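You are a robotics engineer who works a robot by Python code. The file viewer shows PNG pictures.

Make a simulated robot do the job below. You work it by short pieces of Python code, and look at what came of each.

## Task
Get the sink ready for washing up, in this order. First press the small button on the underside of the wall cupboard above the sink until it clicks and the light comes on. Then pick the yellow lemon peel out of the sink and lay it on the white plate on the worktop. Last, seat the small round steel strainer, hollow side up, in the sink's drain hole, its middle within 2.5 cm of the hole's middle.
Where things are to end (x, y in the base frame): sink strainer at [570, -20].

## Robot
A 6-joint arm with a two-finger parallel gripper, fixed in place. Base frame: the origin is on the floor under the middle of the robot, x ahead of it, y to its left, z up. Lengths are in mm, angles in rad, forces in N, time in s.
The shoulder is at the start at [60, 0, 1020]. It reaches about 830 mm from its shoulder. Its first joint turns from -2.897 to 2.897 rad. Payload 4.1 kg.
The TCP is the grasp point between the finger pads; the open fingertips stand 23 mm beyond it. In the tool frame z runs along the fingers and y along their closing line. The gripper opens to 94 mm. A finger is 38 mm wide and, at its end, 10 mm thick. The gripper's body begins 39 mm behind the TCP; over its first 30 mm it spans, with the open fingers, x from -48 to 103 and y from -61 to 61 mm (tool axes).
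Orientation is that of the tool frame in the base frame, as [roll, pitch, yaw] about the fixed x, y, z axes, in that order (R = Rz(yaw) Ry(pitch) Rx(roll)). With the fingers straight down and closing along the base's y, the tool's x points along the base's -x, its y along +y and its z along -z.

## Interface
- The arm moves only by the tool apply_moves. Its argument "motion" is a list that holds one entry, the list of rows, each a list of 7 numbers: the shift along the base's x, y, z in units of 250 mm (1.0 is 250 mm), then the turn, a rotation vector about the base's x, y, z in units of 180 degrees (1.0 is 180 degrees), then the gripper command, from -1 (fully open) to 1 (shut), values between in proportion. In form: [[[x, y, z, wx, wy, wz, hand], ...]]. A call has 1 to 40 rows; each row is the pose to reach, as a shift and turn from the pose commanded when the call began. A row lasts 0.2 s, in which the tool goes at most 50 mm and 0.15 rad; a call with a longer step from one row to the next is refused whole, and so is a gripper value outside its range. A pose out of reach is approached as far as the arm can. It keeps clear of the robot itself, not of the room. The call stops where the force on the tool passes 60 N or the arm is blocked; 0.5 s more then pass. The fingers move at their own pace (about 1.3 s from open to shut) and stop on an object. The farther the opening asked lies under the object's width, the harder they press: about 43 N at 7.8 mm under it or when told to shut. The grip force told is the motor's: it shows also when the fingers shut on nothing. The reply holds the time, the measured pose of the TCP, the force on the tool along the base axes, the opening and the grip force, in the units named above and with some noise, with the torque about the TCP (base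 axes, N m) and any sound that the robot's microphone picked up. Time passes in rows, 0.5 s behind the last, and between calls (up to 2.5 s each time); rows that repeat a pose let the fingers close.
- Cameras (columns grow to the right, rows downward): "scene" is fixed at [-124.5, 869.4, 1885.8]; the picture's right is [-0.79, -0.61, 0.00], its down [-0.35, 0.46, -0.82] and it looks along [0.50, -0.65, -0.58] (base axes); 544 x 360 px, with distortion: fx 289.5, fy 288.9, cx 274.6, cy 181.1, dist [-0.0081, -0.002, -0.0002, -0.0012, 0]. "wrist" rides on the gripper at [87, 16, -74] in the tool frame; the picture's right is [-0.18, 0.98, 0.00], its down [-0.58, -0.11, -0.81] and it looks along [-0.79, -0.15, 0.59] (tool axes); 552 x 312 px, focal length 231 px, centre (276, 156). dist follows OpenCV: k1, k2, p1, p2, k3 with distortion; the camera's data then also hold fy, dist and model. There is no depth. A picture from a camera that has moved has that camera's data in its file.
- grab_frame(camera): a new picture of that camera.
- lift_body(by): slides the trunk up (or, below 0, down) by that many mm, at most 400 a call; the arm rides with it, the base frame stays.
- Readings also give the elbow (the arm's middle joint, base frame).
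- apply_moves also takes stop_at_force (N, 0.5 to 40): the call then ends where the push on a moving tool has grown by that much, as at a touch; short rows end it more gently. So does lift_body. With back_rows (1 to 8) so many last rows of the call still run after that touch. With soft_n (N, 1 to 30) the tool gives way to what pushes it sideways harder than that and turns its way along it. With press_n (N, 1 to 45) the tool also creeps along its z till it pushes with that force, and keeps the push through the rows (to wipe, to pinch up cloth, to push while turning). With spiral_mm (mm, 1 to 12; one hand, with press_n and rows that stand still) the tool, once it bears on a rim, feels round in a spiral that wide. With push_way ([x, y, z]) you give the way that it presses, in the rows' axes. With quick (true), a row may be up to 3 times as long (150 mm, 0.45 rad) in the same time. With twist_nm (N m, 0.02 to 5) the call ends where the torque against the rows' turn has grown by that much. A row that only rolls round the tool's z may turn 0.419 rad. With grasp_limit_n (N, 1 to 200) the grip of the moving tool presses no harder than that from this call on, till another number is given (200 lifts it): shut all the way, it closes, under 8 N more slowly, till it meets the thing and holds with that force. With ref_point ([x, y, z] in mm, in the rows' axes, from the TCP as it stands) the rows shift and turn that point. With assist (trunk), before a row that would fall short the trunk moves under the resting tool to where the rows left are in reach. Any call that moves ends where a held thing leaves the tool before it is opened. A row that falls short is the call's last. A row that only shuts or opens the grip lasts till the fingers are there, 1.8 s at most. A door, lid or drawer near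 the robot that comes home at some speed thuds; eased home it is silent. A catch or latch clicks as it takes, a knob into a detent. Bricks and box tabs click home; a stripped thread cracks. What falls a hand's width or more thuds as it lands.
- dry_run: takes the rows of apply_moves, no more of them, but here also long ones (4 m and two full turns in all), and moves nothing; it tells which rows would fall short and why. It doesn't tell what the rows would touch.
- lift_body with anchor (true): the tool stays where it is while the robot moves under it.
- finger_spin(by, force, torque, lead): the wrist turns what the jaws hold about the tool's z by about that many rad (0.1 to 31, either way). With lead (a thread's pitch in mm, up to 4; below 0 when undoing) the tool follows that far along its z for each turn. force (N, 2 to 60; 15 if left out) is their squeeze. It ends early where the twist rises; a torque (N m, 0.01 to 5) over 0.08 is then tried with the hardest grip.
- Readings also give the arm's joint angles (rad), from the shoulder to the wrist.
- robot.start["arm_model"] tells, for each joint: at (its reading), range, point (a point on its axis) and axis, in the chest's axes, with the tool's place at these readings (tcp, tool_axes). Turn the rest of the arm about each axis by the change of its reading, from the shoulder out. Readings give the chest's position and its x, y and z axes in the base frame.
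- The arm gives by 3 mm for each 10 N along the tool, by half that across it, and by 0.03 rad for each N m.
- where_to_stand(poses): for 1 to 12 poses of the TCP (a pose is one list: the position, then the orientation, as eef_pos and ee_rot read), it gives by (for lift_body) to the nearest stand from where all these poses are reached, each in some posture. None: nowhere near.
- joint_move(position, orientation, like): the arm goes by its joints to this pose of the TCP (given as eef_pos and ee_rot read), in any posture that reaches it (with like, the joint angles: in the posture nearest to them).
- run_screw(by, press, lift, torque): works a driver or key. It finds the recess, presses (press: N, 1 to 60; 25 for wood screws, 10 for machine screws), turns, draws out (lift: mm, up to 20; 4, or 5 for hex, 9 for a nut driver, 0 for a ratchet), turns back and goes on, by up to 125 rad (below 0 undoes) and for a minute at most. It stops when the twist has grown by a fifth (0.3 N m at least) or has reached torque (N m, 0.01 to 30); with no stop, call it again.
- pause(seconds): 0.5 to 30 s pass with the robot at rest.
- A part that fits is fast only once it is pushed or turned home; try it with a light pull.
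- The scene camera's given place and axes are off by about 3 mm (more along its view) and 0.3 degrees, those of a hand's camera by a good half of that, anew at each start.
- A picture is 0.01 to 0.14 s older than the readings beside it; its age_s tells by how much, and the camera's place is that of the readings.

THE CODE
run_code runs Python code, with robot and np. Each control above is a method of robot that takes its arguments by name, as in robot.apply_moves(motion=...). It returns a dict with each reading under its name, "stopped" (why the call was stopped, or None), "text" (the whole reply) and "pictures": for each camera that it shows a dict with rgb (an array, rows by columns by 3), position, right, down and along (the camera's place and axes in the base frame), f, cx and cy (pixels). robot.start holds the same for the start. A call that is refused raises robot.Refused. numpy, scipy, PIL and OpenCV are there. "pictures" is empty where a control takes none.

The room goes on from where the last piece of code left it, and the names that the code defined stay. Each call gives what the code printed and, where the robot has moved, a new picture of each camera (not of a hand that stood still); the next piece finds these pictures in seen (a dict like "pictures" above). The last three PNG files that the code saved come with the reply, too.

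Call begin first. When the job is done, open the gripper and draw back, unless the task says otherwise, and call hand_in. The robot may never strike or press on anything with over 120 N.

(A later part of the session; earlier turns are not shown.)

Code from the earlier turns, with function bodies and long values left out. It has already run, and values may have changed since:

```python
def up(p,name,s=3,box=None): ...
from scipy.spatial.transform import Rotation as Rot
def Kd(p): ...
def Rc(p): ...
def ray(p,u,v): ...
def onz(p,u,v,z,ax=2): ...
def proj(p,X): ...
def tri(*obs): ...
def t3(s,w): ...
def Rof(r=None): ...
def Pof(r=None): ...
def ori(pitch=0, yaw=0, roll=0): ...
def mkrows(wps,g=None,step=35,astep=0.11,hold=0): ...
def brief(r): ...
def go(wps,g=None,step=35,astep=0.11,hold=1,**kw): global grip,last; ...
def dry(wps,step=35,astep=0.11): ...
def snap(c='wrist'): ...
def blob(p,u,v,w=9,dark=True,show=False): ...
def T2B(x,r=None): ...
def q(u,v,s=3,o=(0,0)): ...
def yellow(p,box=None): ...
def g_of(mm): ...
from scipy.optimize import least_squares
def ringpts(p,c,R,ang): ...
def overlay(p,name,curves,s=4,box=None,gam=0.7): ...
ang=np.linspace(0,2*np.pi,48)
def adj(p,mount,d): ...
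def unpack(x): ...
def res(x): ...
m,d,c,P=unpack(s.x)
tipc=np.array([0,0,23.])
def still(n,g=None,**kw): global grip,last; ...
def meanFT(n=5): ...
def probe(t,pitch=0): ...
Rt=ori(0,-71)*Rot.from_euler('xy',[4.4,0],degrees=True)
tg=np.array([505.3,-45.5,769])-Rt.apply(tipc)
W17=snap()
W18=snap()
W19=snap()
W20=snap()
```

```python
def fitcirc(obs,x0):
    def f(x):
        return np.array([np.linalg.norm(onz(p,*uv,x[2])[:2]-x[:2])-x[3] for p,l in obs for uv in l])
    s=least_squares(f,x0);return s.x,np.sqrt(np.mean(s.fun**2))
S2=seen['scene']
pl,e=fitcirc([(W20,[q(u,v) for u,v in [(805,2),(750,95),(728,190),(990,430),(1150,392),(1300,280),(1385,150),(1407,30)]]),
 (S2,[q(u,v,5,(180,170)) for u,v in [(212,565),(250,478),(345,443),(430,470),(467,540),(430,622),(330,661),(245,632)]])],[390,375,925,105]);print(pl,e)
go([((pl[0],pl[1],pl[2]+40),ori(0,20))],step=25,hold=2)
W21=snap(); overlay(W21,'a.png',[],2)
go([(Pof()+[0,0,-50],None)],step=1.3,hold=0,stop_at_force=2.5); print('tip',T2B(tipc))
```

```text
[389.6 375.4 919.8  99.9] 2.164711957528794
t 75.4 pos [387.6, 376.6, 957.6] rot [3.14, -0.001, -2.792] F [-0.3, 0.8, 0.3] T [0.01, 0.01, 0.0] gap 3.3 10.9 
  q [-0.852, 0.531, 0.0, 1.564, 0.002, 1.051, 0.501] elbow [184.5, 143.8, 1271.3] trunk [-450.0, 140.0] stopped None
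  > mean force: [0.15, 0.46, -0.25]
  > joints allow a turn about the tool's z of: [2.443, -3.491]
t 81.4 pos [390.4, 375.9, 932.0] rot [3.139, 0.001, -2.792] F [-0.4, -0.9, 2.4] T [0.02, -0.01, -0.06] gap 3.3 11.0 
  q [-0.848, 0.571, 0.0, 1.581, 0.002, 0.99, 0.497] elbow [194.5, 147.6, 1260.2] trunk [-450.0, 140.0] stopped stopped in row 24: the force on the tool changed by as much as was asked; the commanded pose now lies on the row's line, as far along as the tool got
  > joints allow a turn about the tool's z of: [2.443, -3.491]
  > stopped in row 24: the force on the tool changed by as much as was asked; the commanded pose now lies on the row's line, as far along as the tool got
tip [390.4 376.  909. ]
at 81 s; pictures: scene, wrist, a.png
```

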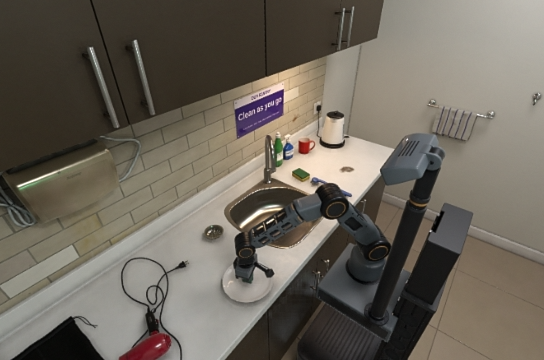

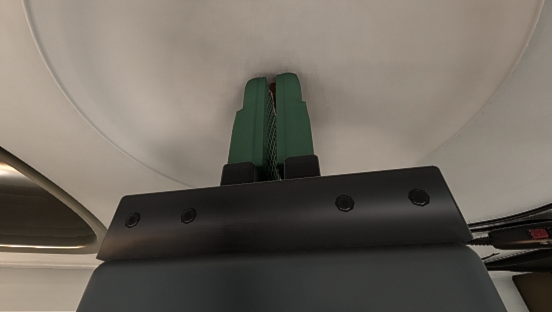

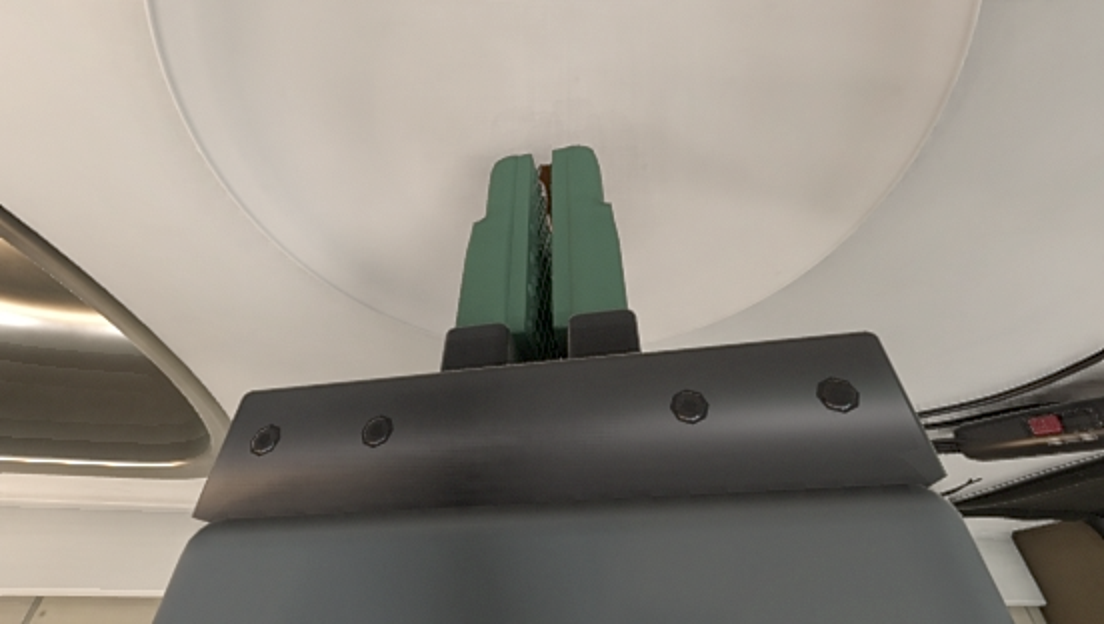

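```python
go([(Pof()+[0,0,1.5],None)],step=2,hold=1)
still(3,g=g_of(15)); still(4,g=g_of(45))
W22=snap(); overlay(W22,'a.png',[],5,(180,20,380,180))
```

```text
t 84.6 pos [390.1, 376.1, 932.5] rot [3.139, -0.001, -2.792] F [0.0, 0.3, -0.1] T [0.01, -0.02, -0.02] gap 3.3 10.5 
  q [-0.848, 0.571, 0.0, 1.58, 0.002, 0.993, 0.497] elbow [190.8, 148.5, 1261.7] trunk [-450.0, 140.0] stopped None
  > joints allow a turn about the tool's z of: [2.443, -3.491]
t 85.7 pos [390.1, 376.3, 932.4] rot [3.139, -0.001, -2.792] F [-0.2, 0.6, 0.0] T [0.02, 0.02, -0.03] gap 15.6 0.1 
  q [-0.848, 0.571, 0.0, 1.58, 0.002, 0.993, 0.497] elbow [190.7, 148.4, 1261.2] trunk [-450.0, 140.0] stopped None
  > mean force: [0.0, -0.02, 0.26]
  > joints allow a turn about the tool's z of: [2.443, -3.491]
t 87.2 pos [391.2, 376.4, 933.2] rot [3.139, -0.001, -2.792] F [0.3, -0.7, -0.1] T [0.04, 0.0, 0.0] gap 45.3 0.0 
  q [-0.85, 0.569, 0.0, 1.578, 0.002, 0.995, 0.499] elbow [189.2, 150.1, 1262.0] trunk [-450.0, 140.0] stopped None
  > mean force: [-0.03, 0.07, 0.01]
  > joints allow a turn about the tool's z of: [2.443, -3.491]
at 87 s; pictures: scene, wrist, a.png
```

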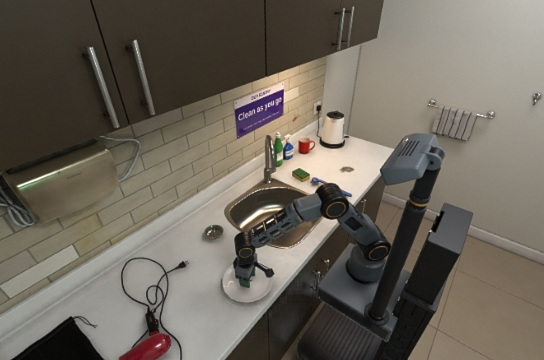

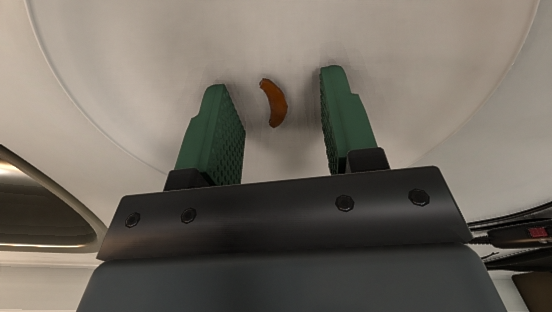

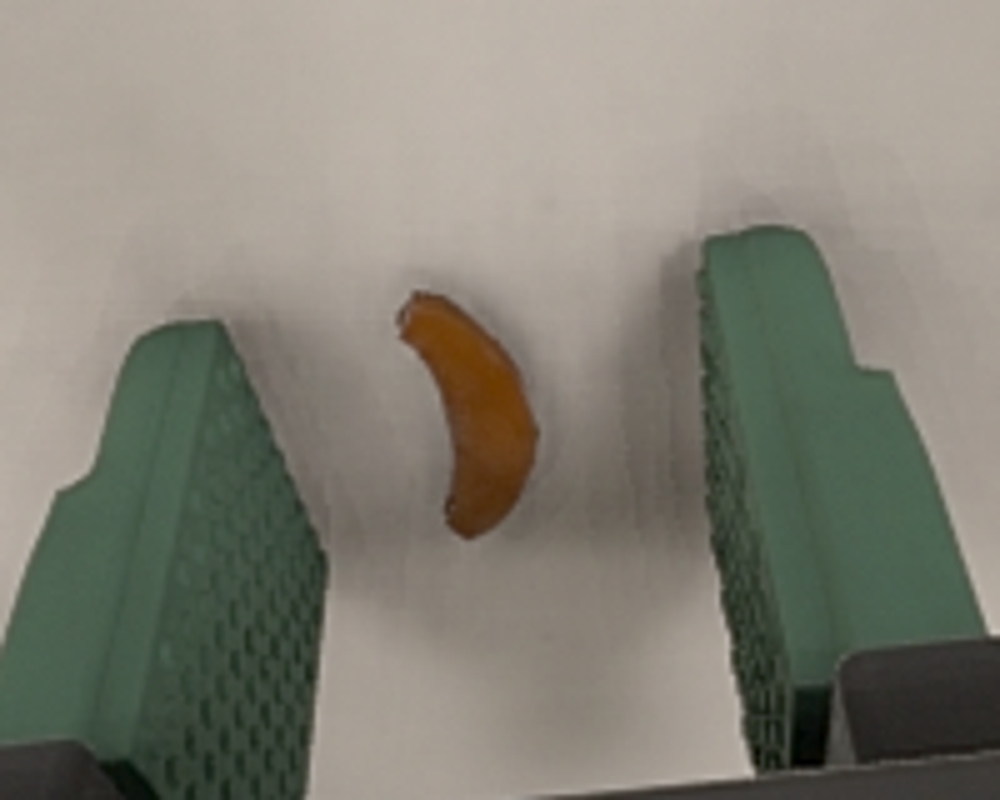

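```python
up(W22,'c.png',12,(245,65,305,140))
go([(Pof()+[0,0,50],None)],step=15,hold=1)
go([((370,370,1010),ori(-20,20))],g=-1.0,step=15,hold=3)
W23=snap(); up(W23,'a.png',5,(180,20,380,180))
up(snap('scene'),'b.png',10,(210,245,290,315))
```

```text
t 88.4 pos [389.1, 375.3, 984.9] rot [3.139, -0.001, -2.792] F [-0.2, 0.3, -1.1] T [0.02, 0.02, 0.0] gap 45.3 0.0 
  q [-0.85, 0.499, 0.0, 1.527, 0.002, 1.115, 0.499] elbow [181.4, 133.6, 1275.4] trunk [-450.0, 140.0] stopped None
  > joints allow a turn about the tool's z of: [2.443, -3.491]
t 89.9 pos [371.9, 370.2, 1009.6] rot [-3.136, -0.35, -2.794] F [-1.3, -0.5, 0.2] T [-0.01, -0.02, -0.02] gap 94.1 0.2 
  q [-0.815, 0.607, 0.0, 1.309, 0.15, 1.541, 0.44] elbow [202.0, 150.5, 1255.5] trunk [-450.0, 140.0] stopped None
  > mean force: [0.03, 0.03, 0.09]
  > joints allow a turn about the tool's z of: [2.443, -3.316]
at 90 s; pictures: scene, wrist, c.png, a.png, b.png
```

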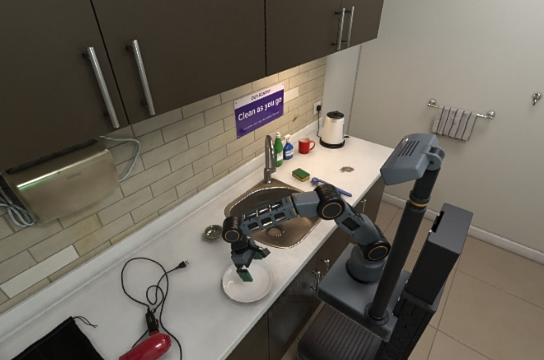

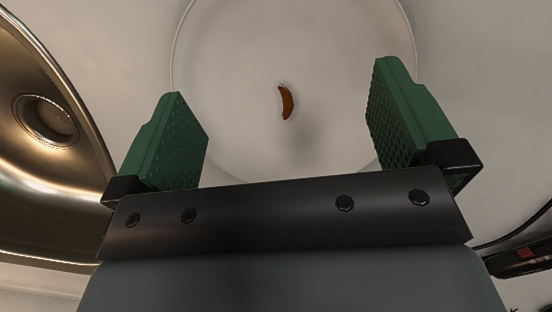

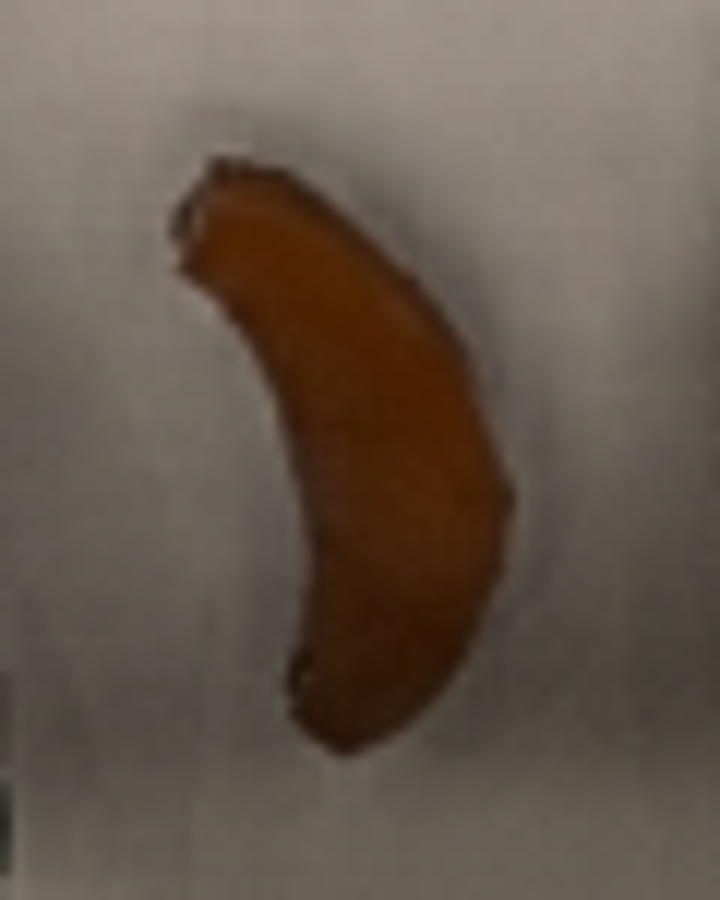

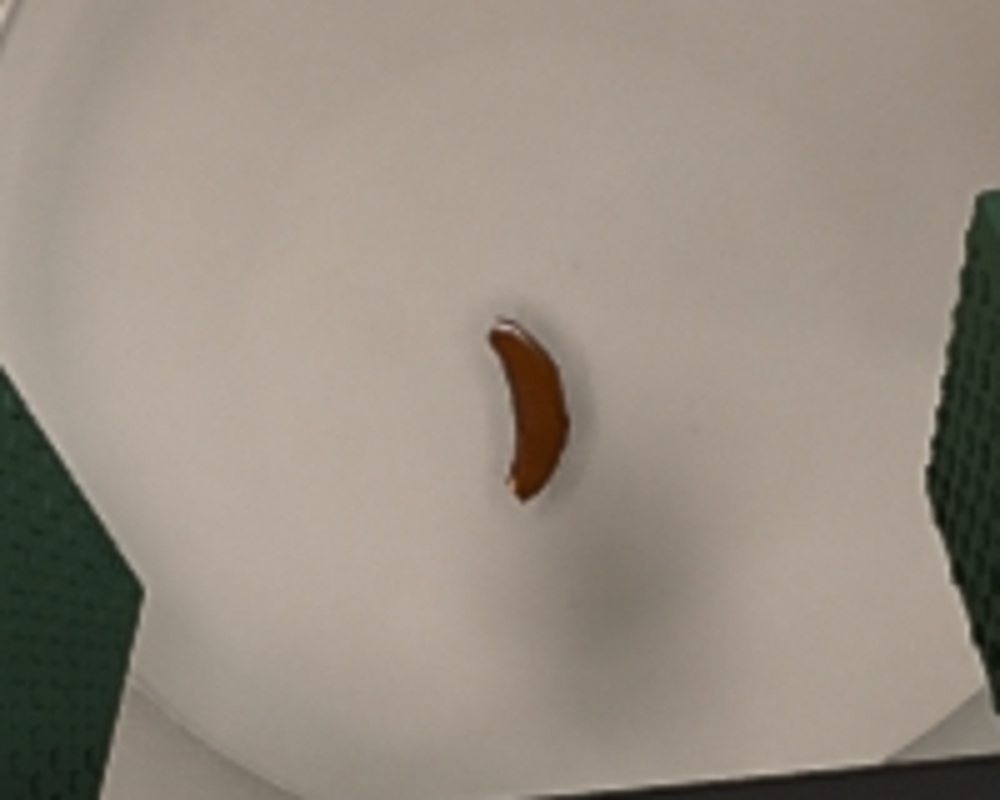

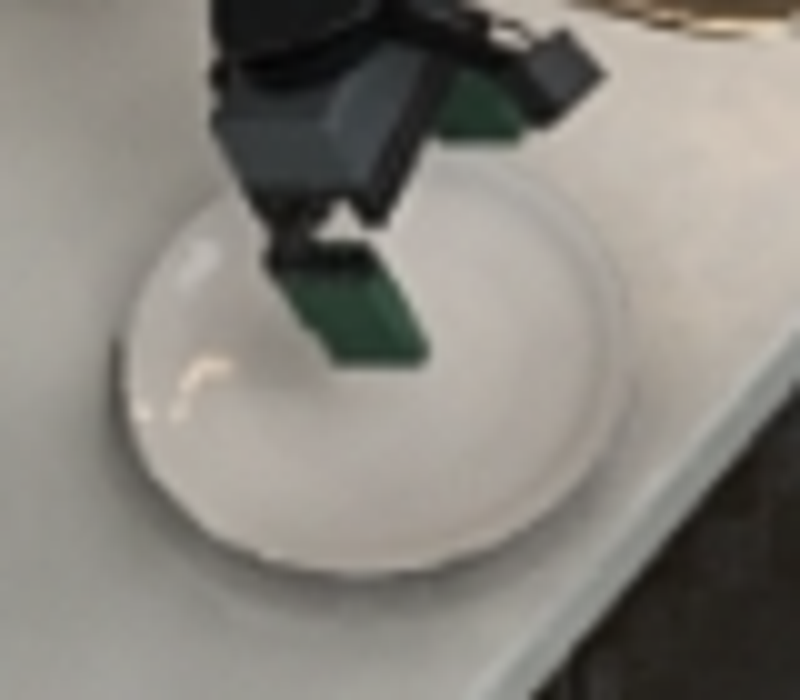

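```python
go([((620,270,1020),ori(-15,15))],hold=3)
W24=snap(); up(W24,'a.png',5,(180,20,380,180))
go([((665,300,1000),ori(-10,-40))],hold=3)
W25=snap(); up(W25,'b.png',5,(180,20,380,180))
up(snap('scene'),'c.png',6,(180,170,330,315))
```

```text
t 91.8 pos [566.7, 290.7, 1015.5] rot [3.139, -0.274, -2.861] F [0.1, 0.6, 0.7] T [-0.01, 0.0, 0.0] gap 94.1 0.2 
  q [-0.501, 1.166, 0.0, 0.284, 0.068, 1.958, 0.239] elbow [325.7, 146.8, 1110.4] trunk [-450.0, 140.0] stopped None
  > out of reach, approached as far as the arm can: row 7 (row 7: the arm is stretched; short by 24.0 mm and 0.0 rad)
  > joints allow a turn about the tool's z of: [2.618, -3.142]
t 92.2 pos [568.4, 290.5, 1015.1] rot [-3.135, -0.27, -2.891] F [0.7, 0.4, 0.2] T [-0.01, -0.01, -0.01] gap 94.1 0.1 
  q [-0.501, 1.175, 0.0, 0.269, 0.066, 1.96, 0.265] elbow [324.6, 143.8, 1106.3] trunk [-450.0, 140.0] stopped None
  > out of reach, approached as far as the arm can: row 1 (row 1: the arm is stretched; short by 10.0 mm and 0.087 rad)
  > joints allow a turn about the tool's z of: [2.618, -3.142]
at 92 s; pictures: scene, wrist, a.png, b.png, c.png
```

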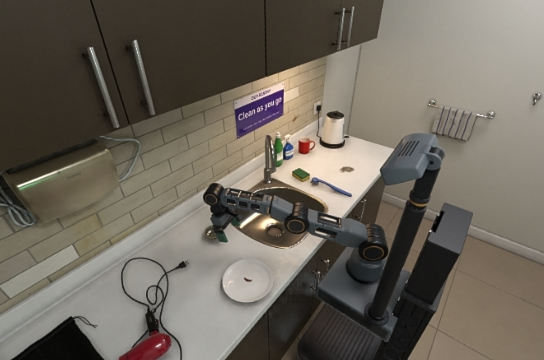

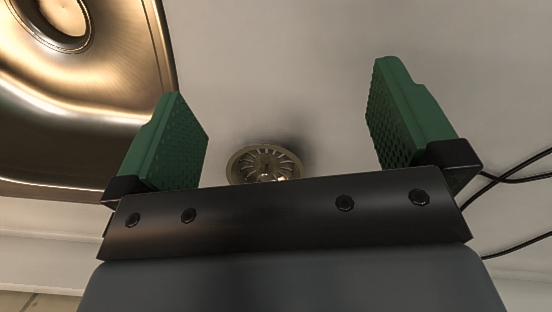

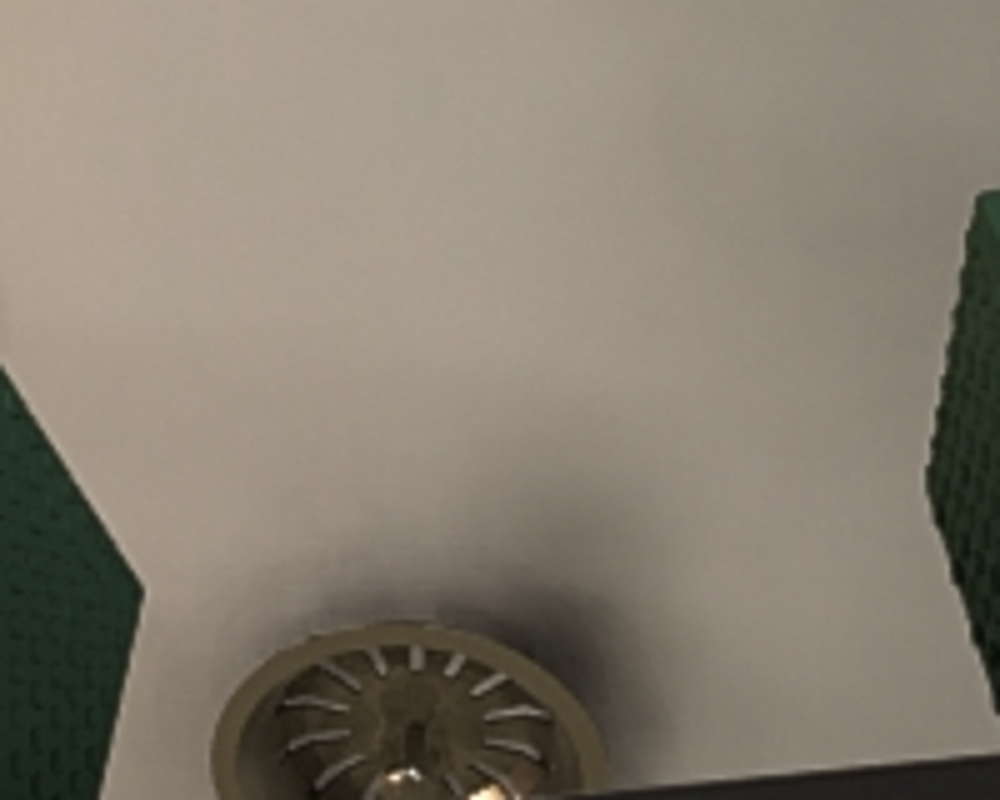

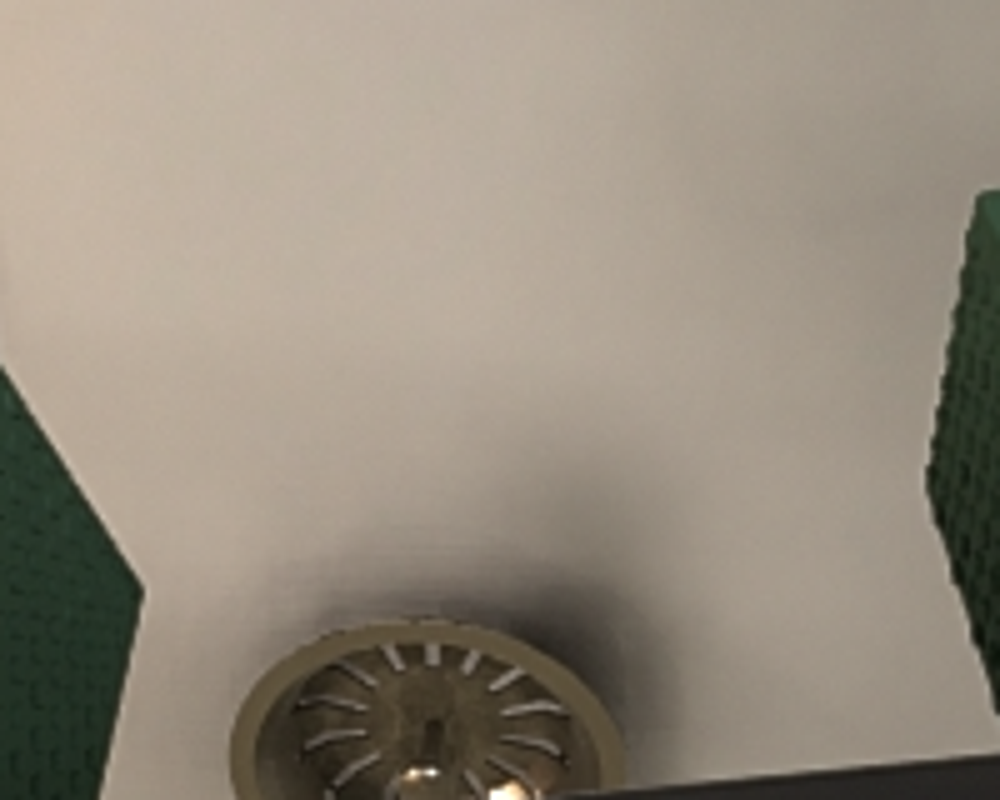

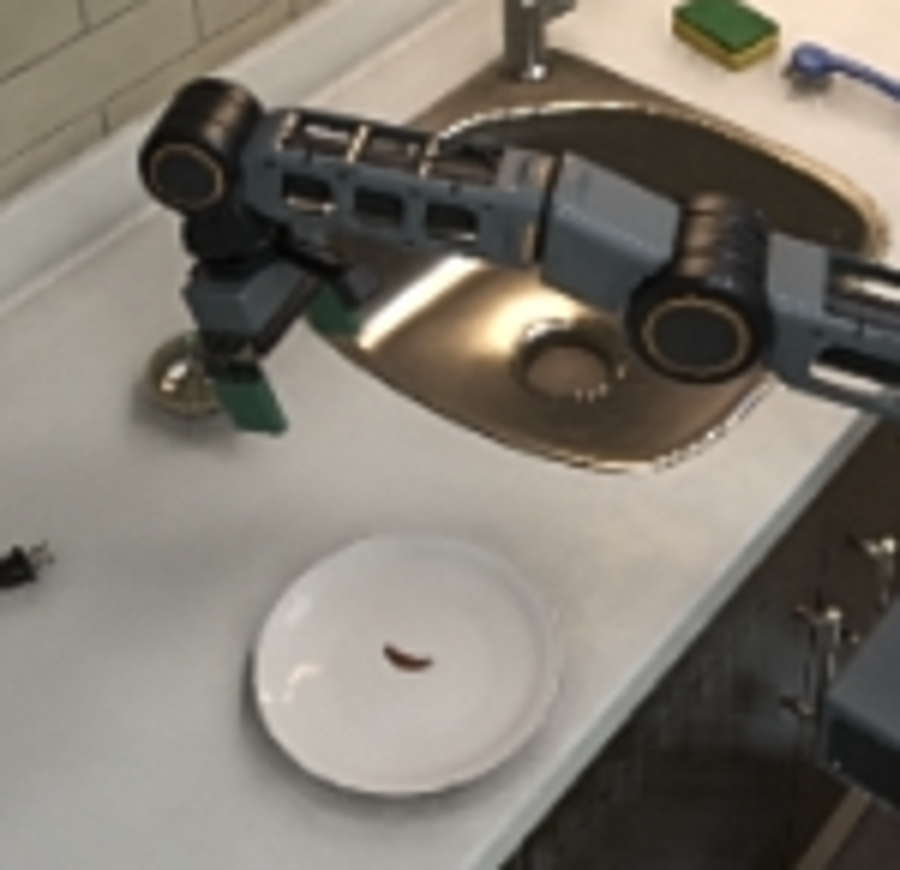

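```python
PA=((660,271,990),ori(20,24)); PB=((668,274,1000),ori(22,24,90))
dry([((580,270,1010),ori(0,20)),PA,PB])
go([((580,270,1010),ori(0,20)),PA],hold=3)
W26=snap(); overlay(W26,'a.png',[],6,(180,10,380,170))
go([PB],hold=3)
W27=snap(); overlay(W27,'b.png',[],6,(180,0,380,160))
```

```text
22 every row is in reach
t 94.3 pos [657.5, 270.7, 990.3] rot [3.136, 0.351, -2.725] F [-0.3, 0.2, 0.4] T [-0.02, -0.02, -0.02] gap 94.1 0.0 
  q [-0.424, 0.855, 0.0, 0.942, 0.005, 0.991, 0.005] elbow [295.6, 107.0, 1197.6] trunk [-450.0, 140.0] stopped None
  > mean force: [0.49, -0.08, -0.38]
  > joints allow a turn about the tool's z of: [2.967, -2.967]
t 98.0 pos [668.9, 273.7, 1000.3] rot [2.753, 0.001, 1.993] F [-0.4, 0.6, 1.1] T [-0.01, 0.03, -0.01] gap 94.1 0.1 
  q [-0.422, 0.878, 0.0, 0.883, 0.0, 0.995, 1.569] elbow [301.2, 107.6, 1190.3] trunk [-450.0, 140.0] stopped None
  > mean force: [0.24, -0.11, -0.07]
  > joints allow a turn about the tool's z of: [1.396, -4.538]
at 98 s; pictures: scene, wrist, a.png, b.png
```

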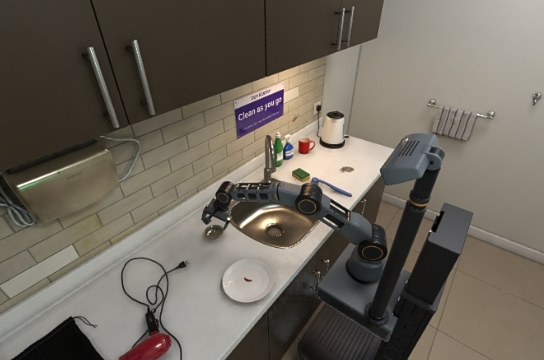

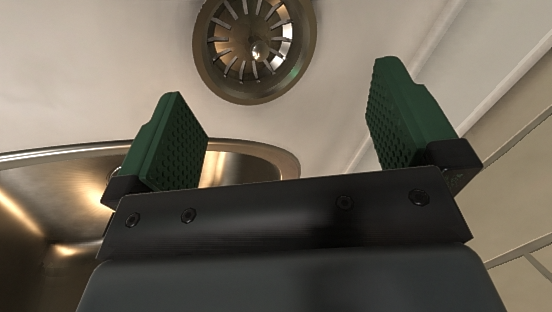

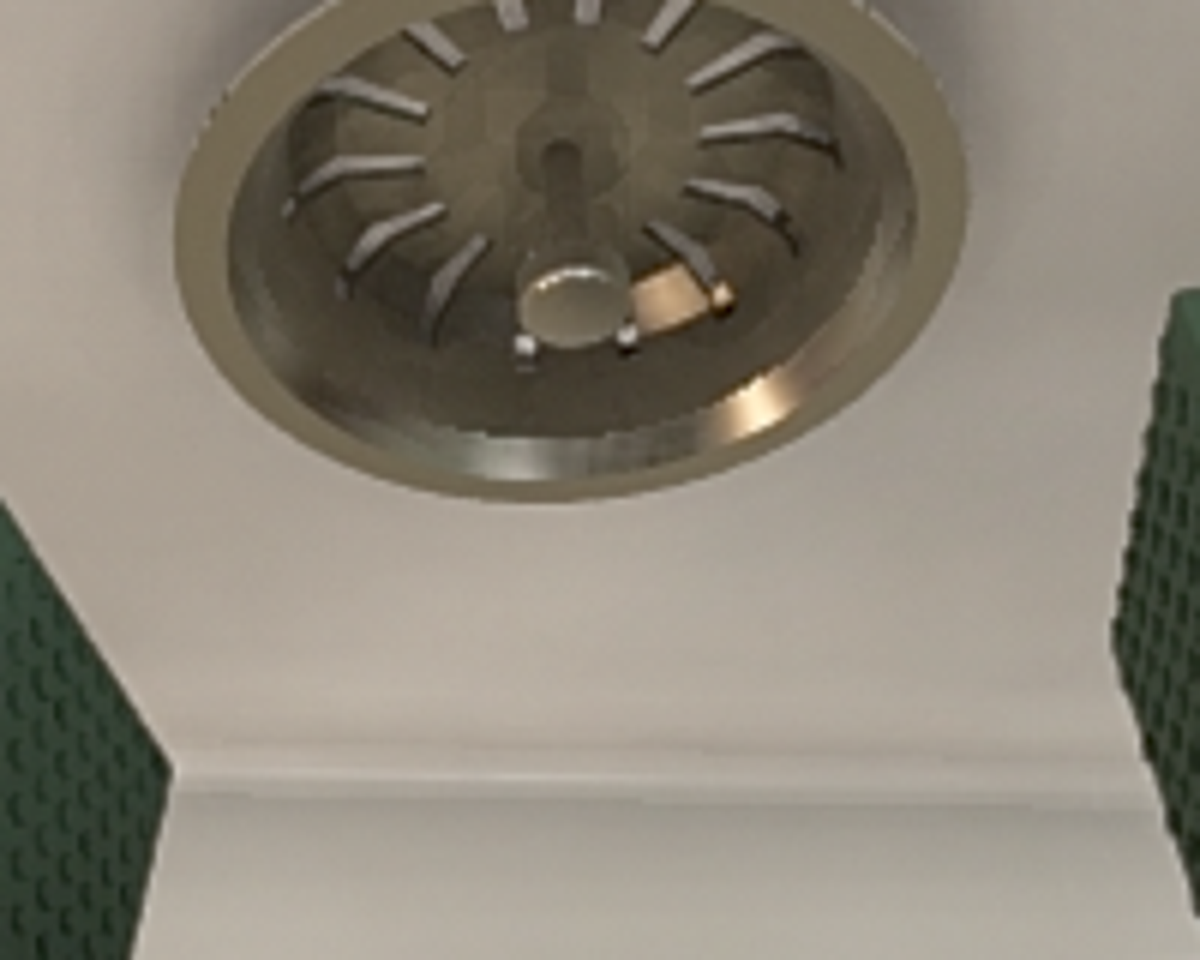

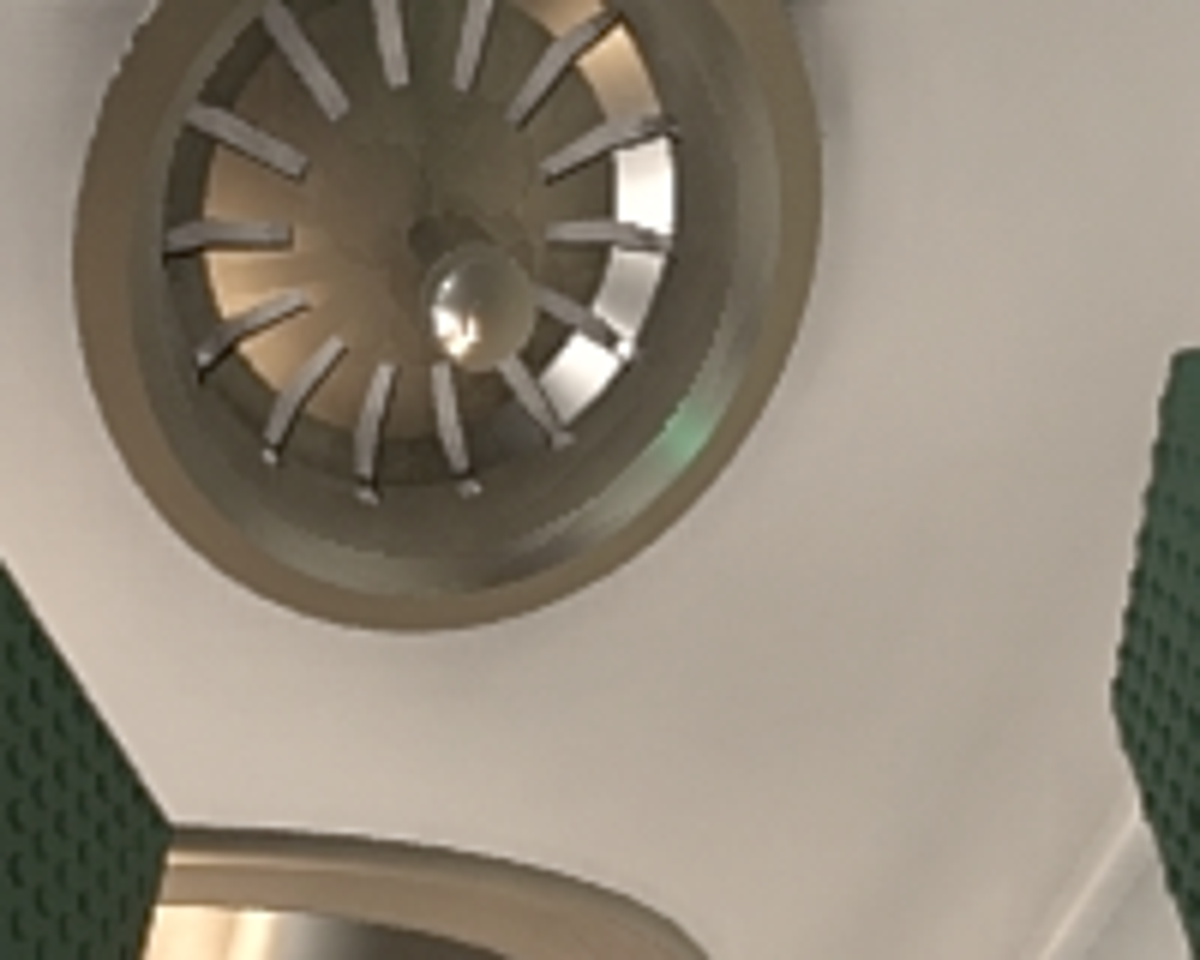

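```python
oa=(180,10);obb=(180,0)
mnt=m.copy()
def cal(p): return adj(p,mnt,np.zeros(6))
for f in (lambda p:p,cal):
    a,b=f(W26),f(W27)
    print('rim',fitcirc([(a,[q(u,v,6,oa) for u,v in [(330,2),(215,115),(173,240),(230,385),(380,475),(540,503),(720,470),(890,360),(969,200),(930,70)]]),
      (b,[q(u,v,6,obb) for u,v in [(143,2),(90,140),(72,270),(120,470),(240,585),(410,631),(600,577),(750,420),(822,190),(790,10)]])],[690,283,925,42]))
    print('inner',fitcirc([(a,[q(u,v,6,oa) for u,v in [(227,250),(290,100),(320,390),(540,480),(750,435),(917,215),(860,70)]]),
      (b,[q(u,v,6,obb) for u,v in [(130,280),(165,100),(200,490),(410,596),(600,535),(745,350),(778,190)]])],[690,283,925,36]))
    k=tri((a,*q(576,302,6,oa)),(b,*q(481,306,6,obb)));print('knob',k,'dia',115/6/231*np.dot(k[0]-a['position'],a['along']))
    print('stem base',tri((a,*q(561,155,6,oa)),(b,*q(432,238,6,obb))))
    print('floor ring',fitcirc([(a,[q(u,v,6,oa) for u,v in [(425,110),(420,162),(442,208),(487,240),(648,226),(688,186),(703,135),(693,85),(650,42),(590,22),(517,28),(460,65)]]),
      (b,[q(u,v,6,obb) for u,v in [(400,85),(340,115),(303,170),(290,237),(308,298),(342,342),(388,367),(440,366),(503,358),(537,293),(550,232),(547,172),(515,120),(463,90)]])],[690,283,905,16]))
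overlay(W26,'a.png',[],14,(240,15,310,80),gam=0.6)
```

```text
rim (array([688. , 282.9, 916.7,  46. ]), np.float64(0.43695322115852986))
inner (array([687.6, 283.5, 916.7,  40.1]), np.float64(0.9026359413743364))
knob (array([688.1, 283.2, 918.4]), array([0.1, 0.1])) dia 13.718268541459354
stem base (array([688.9, 282.8, 896.3]), array([0.5, 0.5]))
floor ring (array([688.4, 282.6, 895.9,  17.8]), np.float64(0.7638746629112432))
rim (array([686.7, 282.2, 920.5,  45. ]), np.float64(0.40566816449898196))
inner (array([686.3, 282.7, 920.4,  39.2]), np.float64(0.8776035121300135))
knob (array([686.8, 282.4, 922. ]), array([0., 0.])) dia 13.424738511421964
stem base (array([687.7, 282.1, 900.5]), array([0.4, 0.4]))
floor ring (array([687.2, 281.9, 900.1,  17.4]), np.float64(0.730652343227466))
at 98 s; pictures: a.png
```

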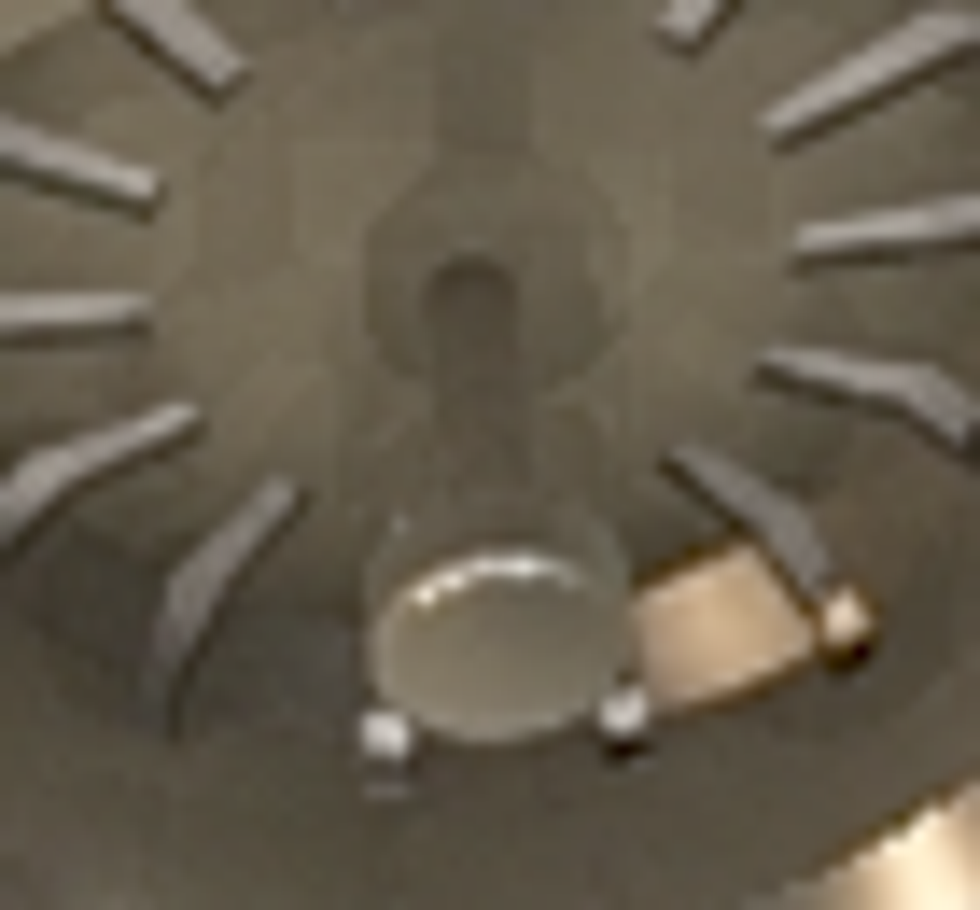

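```python
K=np.array([687,282.5,919.5]); Rs=ori(19,24.3); kt=np.array([3,0,16.5])
G=K-Rs.apply(kt);print(G)
dry([(G+[0,0,55],Rs),(G,Rs)])
go([((672,276,1000),ori(21,24.3)),(G+[0,0,30],Rs)],g=g_of(28),step=15,hold=3)
W28=snap()
overlay(W28,'a.png',[proj(cal(W28),K+[0,0,2.5]),proj(cal(W28),[T2B((x,y,23)) for x in (-19,19) for y in (-14,14)]),ringpts(cal(W28),(686.7,282.2,920.5),45,ang)],6,(180,0,380,170))
```

```text
[684.7 281.5 936.1]
17 every row is in reach
t 102.7 pos [684.2, 282.4, 964.9] rot [-3.139, 0.326, -2.715] F [-0.2, 1.0, -0.2] T [-0.01, -0.02, -0.03] gap 27.9 0.0 
  q [-0.424, 1.054, 0.0, 0.656, -0.002, 1.103, 0.0] elbow [321.5, 119.4, 1143.8] trunk [-450.0, 140.0] stopped None
  > mean force: [0.16, 0.06, -0.03]
  > joints allow a turn about the tool's z of: [2.967, -2.967]
at 103 s; pictures: scene, wrist, a.png
```

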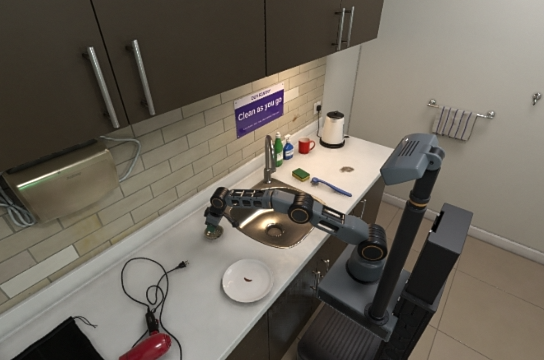

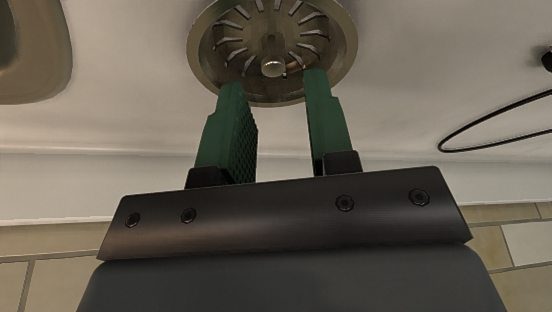

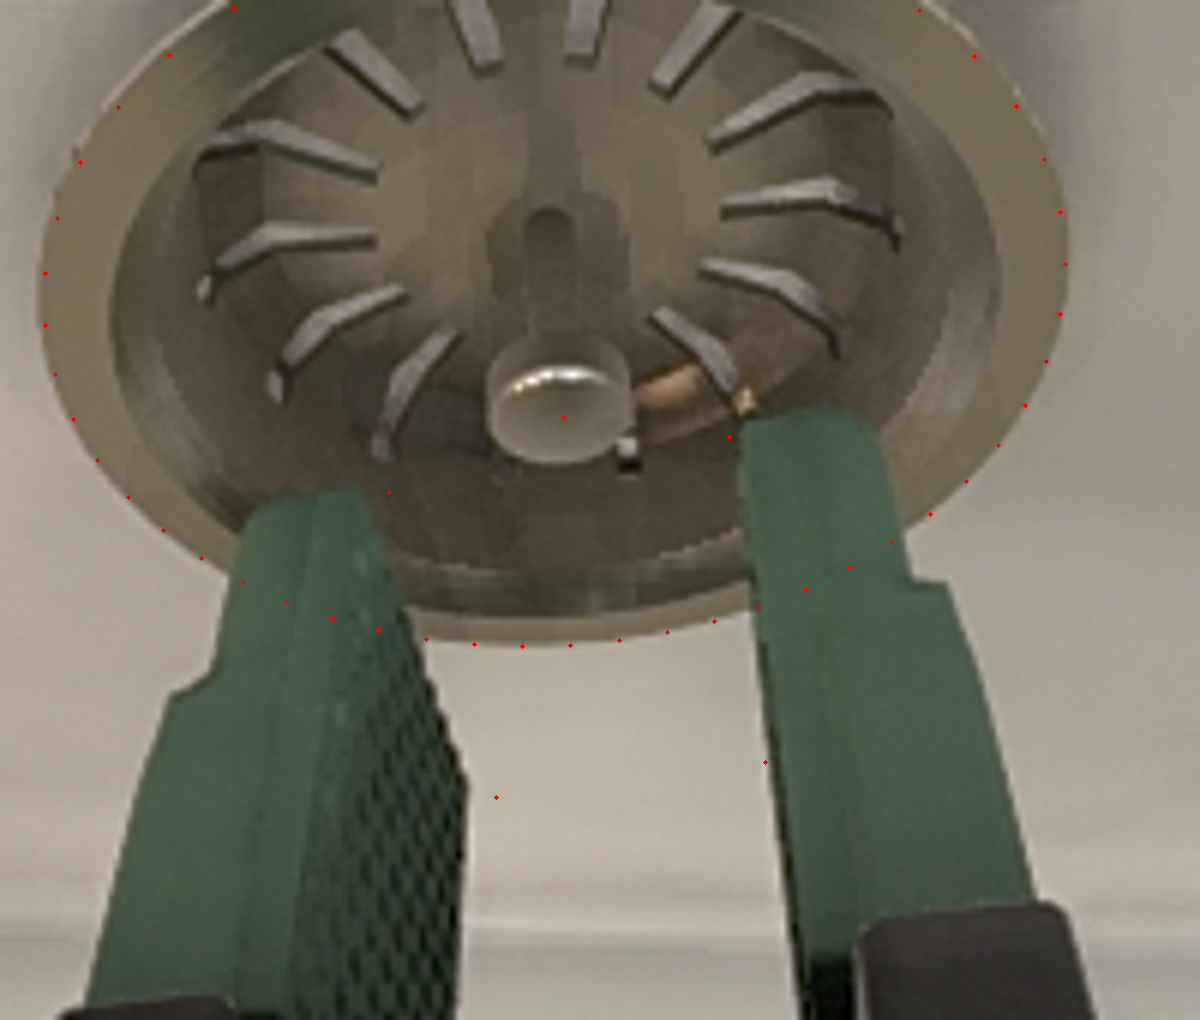

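```python
still(3,g=g_of(23))
go([(G,Rs)],step=1.5,hold=2,stop_at_force=2.5)
print('knob in tool',Rof().inv().apply(K-Pof()))
W29=snap()
overlay(W29,'a.png',[proj(cal(W29),K+[0,0,2.5]),ringpts(cal(W29),(686.7,282.2,920.5),45,ang)],5,(160,0,400,190))
```

```text
t 104.0 pos [683.3, 280.4, 964.2] rot [-3.139, 0.328, -2.716] F [0.5, 0.4, -0.6] T [0.02, -0.01, 0.0] gap 27.9 0.1 
  q [-0.424, 1.051, 0.0, 0.663, -0.002, 1.1, 0.0] elbow [325.4, 116.9, 1143.1] trunk [-450.0, 140.0] stopped None
  > mean force: [-0.07, 0.09, 0.13]
  > joints allow a turn about the tool's z of: [2.967, -2.967]
t 108.4 pos [686.6, 282.7, 938.0] rot [-3.139, 0.333, -2.715] F [-0.7, 1.2, 0.1] T [0.01, 0.0, 0.0] gap 23.0 0.0 
  q [-0.424, 1.079, 0.0, 0.691, -0.002, 1.038, 0.0] elbow [325.7, 120.0, 1135.4] trunk [-450.0, 140.0] stopped None
  > mean force: [-0.17, 0.02, 0.11]
  > joints allow a turn about the tool's z of: [2.967, -2.967]
knob in tool [ 5.8 -0.3 17.6]
at 108 s; pictures: scene, wrist, a.png
```

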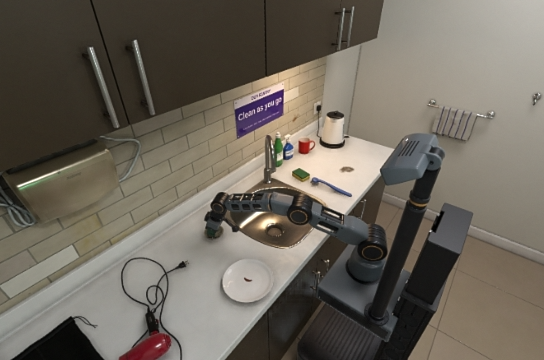

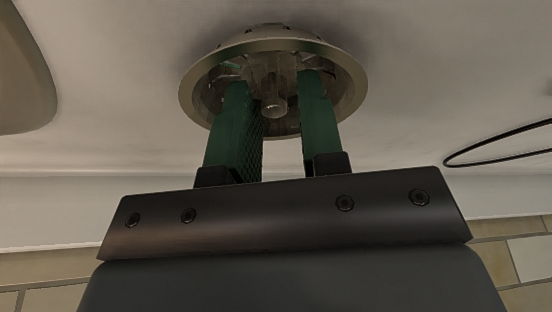

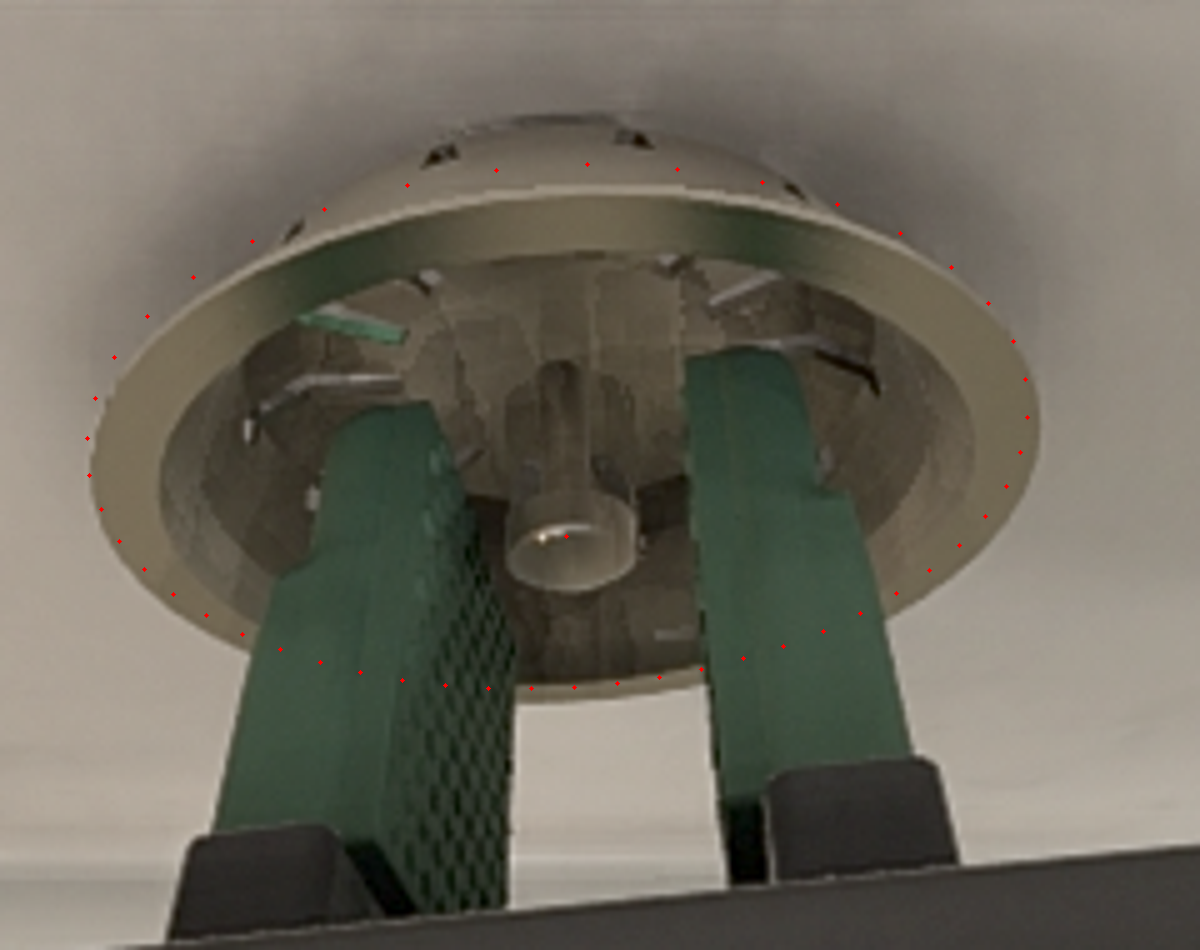

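```python
still(7,g=1.0,grasp_limit_n=15)
Gp,GR=Pof(),Rof()
W30=snap(); overlay(W30,'a.png',[],5,(160,0,400,190))
go([(Pof()+[-3,-1.5,25],None)],step=4,hold=2)
W31=snap(); overlay(W31,'b.png',[],5,(160,0,400,190))
```

```text
t 111.0 pos [687.0, 282.7, 937.7] rot [-3.138, 0.332, -2.715] F [0.7, -0.4, 0.1] T [-0.01, -0.02, -0.01] gap 11.9 13.2 
  q [-0.424, 1.082, 0.0, 0.686, -0.003, 1.04, 0.002] elbow [326.8, 119.1, 1132.6] trunk [-450.0, 140.0] stopped None
  > mean force: [-0.09, -0.2, 0.2]
  > joints allow a turn about the tool's z of: [2.967, -2.967]
t 112.9 pos [683.5, 280.1, 961.7] rot [-3.14, 0.332, -2.715] F [-0.3, 0.0, -0.2] T [-0.03, 0.0, 0.01] gap 11.9 12.8 
  q [-0.424, 1.037, 0.0, 0.696, -0.002, 1.077, 0.0] elbow [322.7, 118.7, 1148.0] trunk [-450.0, 140.0] stopped None
  > mean force: [-0.28, 0.06, -0.26]
  > joints allow a turn about the tool's z of: [2.967, -2.967]
at 113 s; pictures: scene, wrist, a.png, b.png
```

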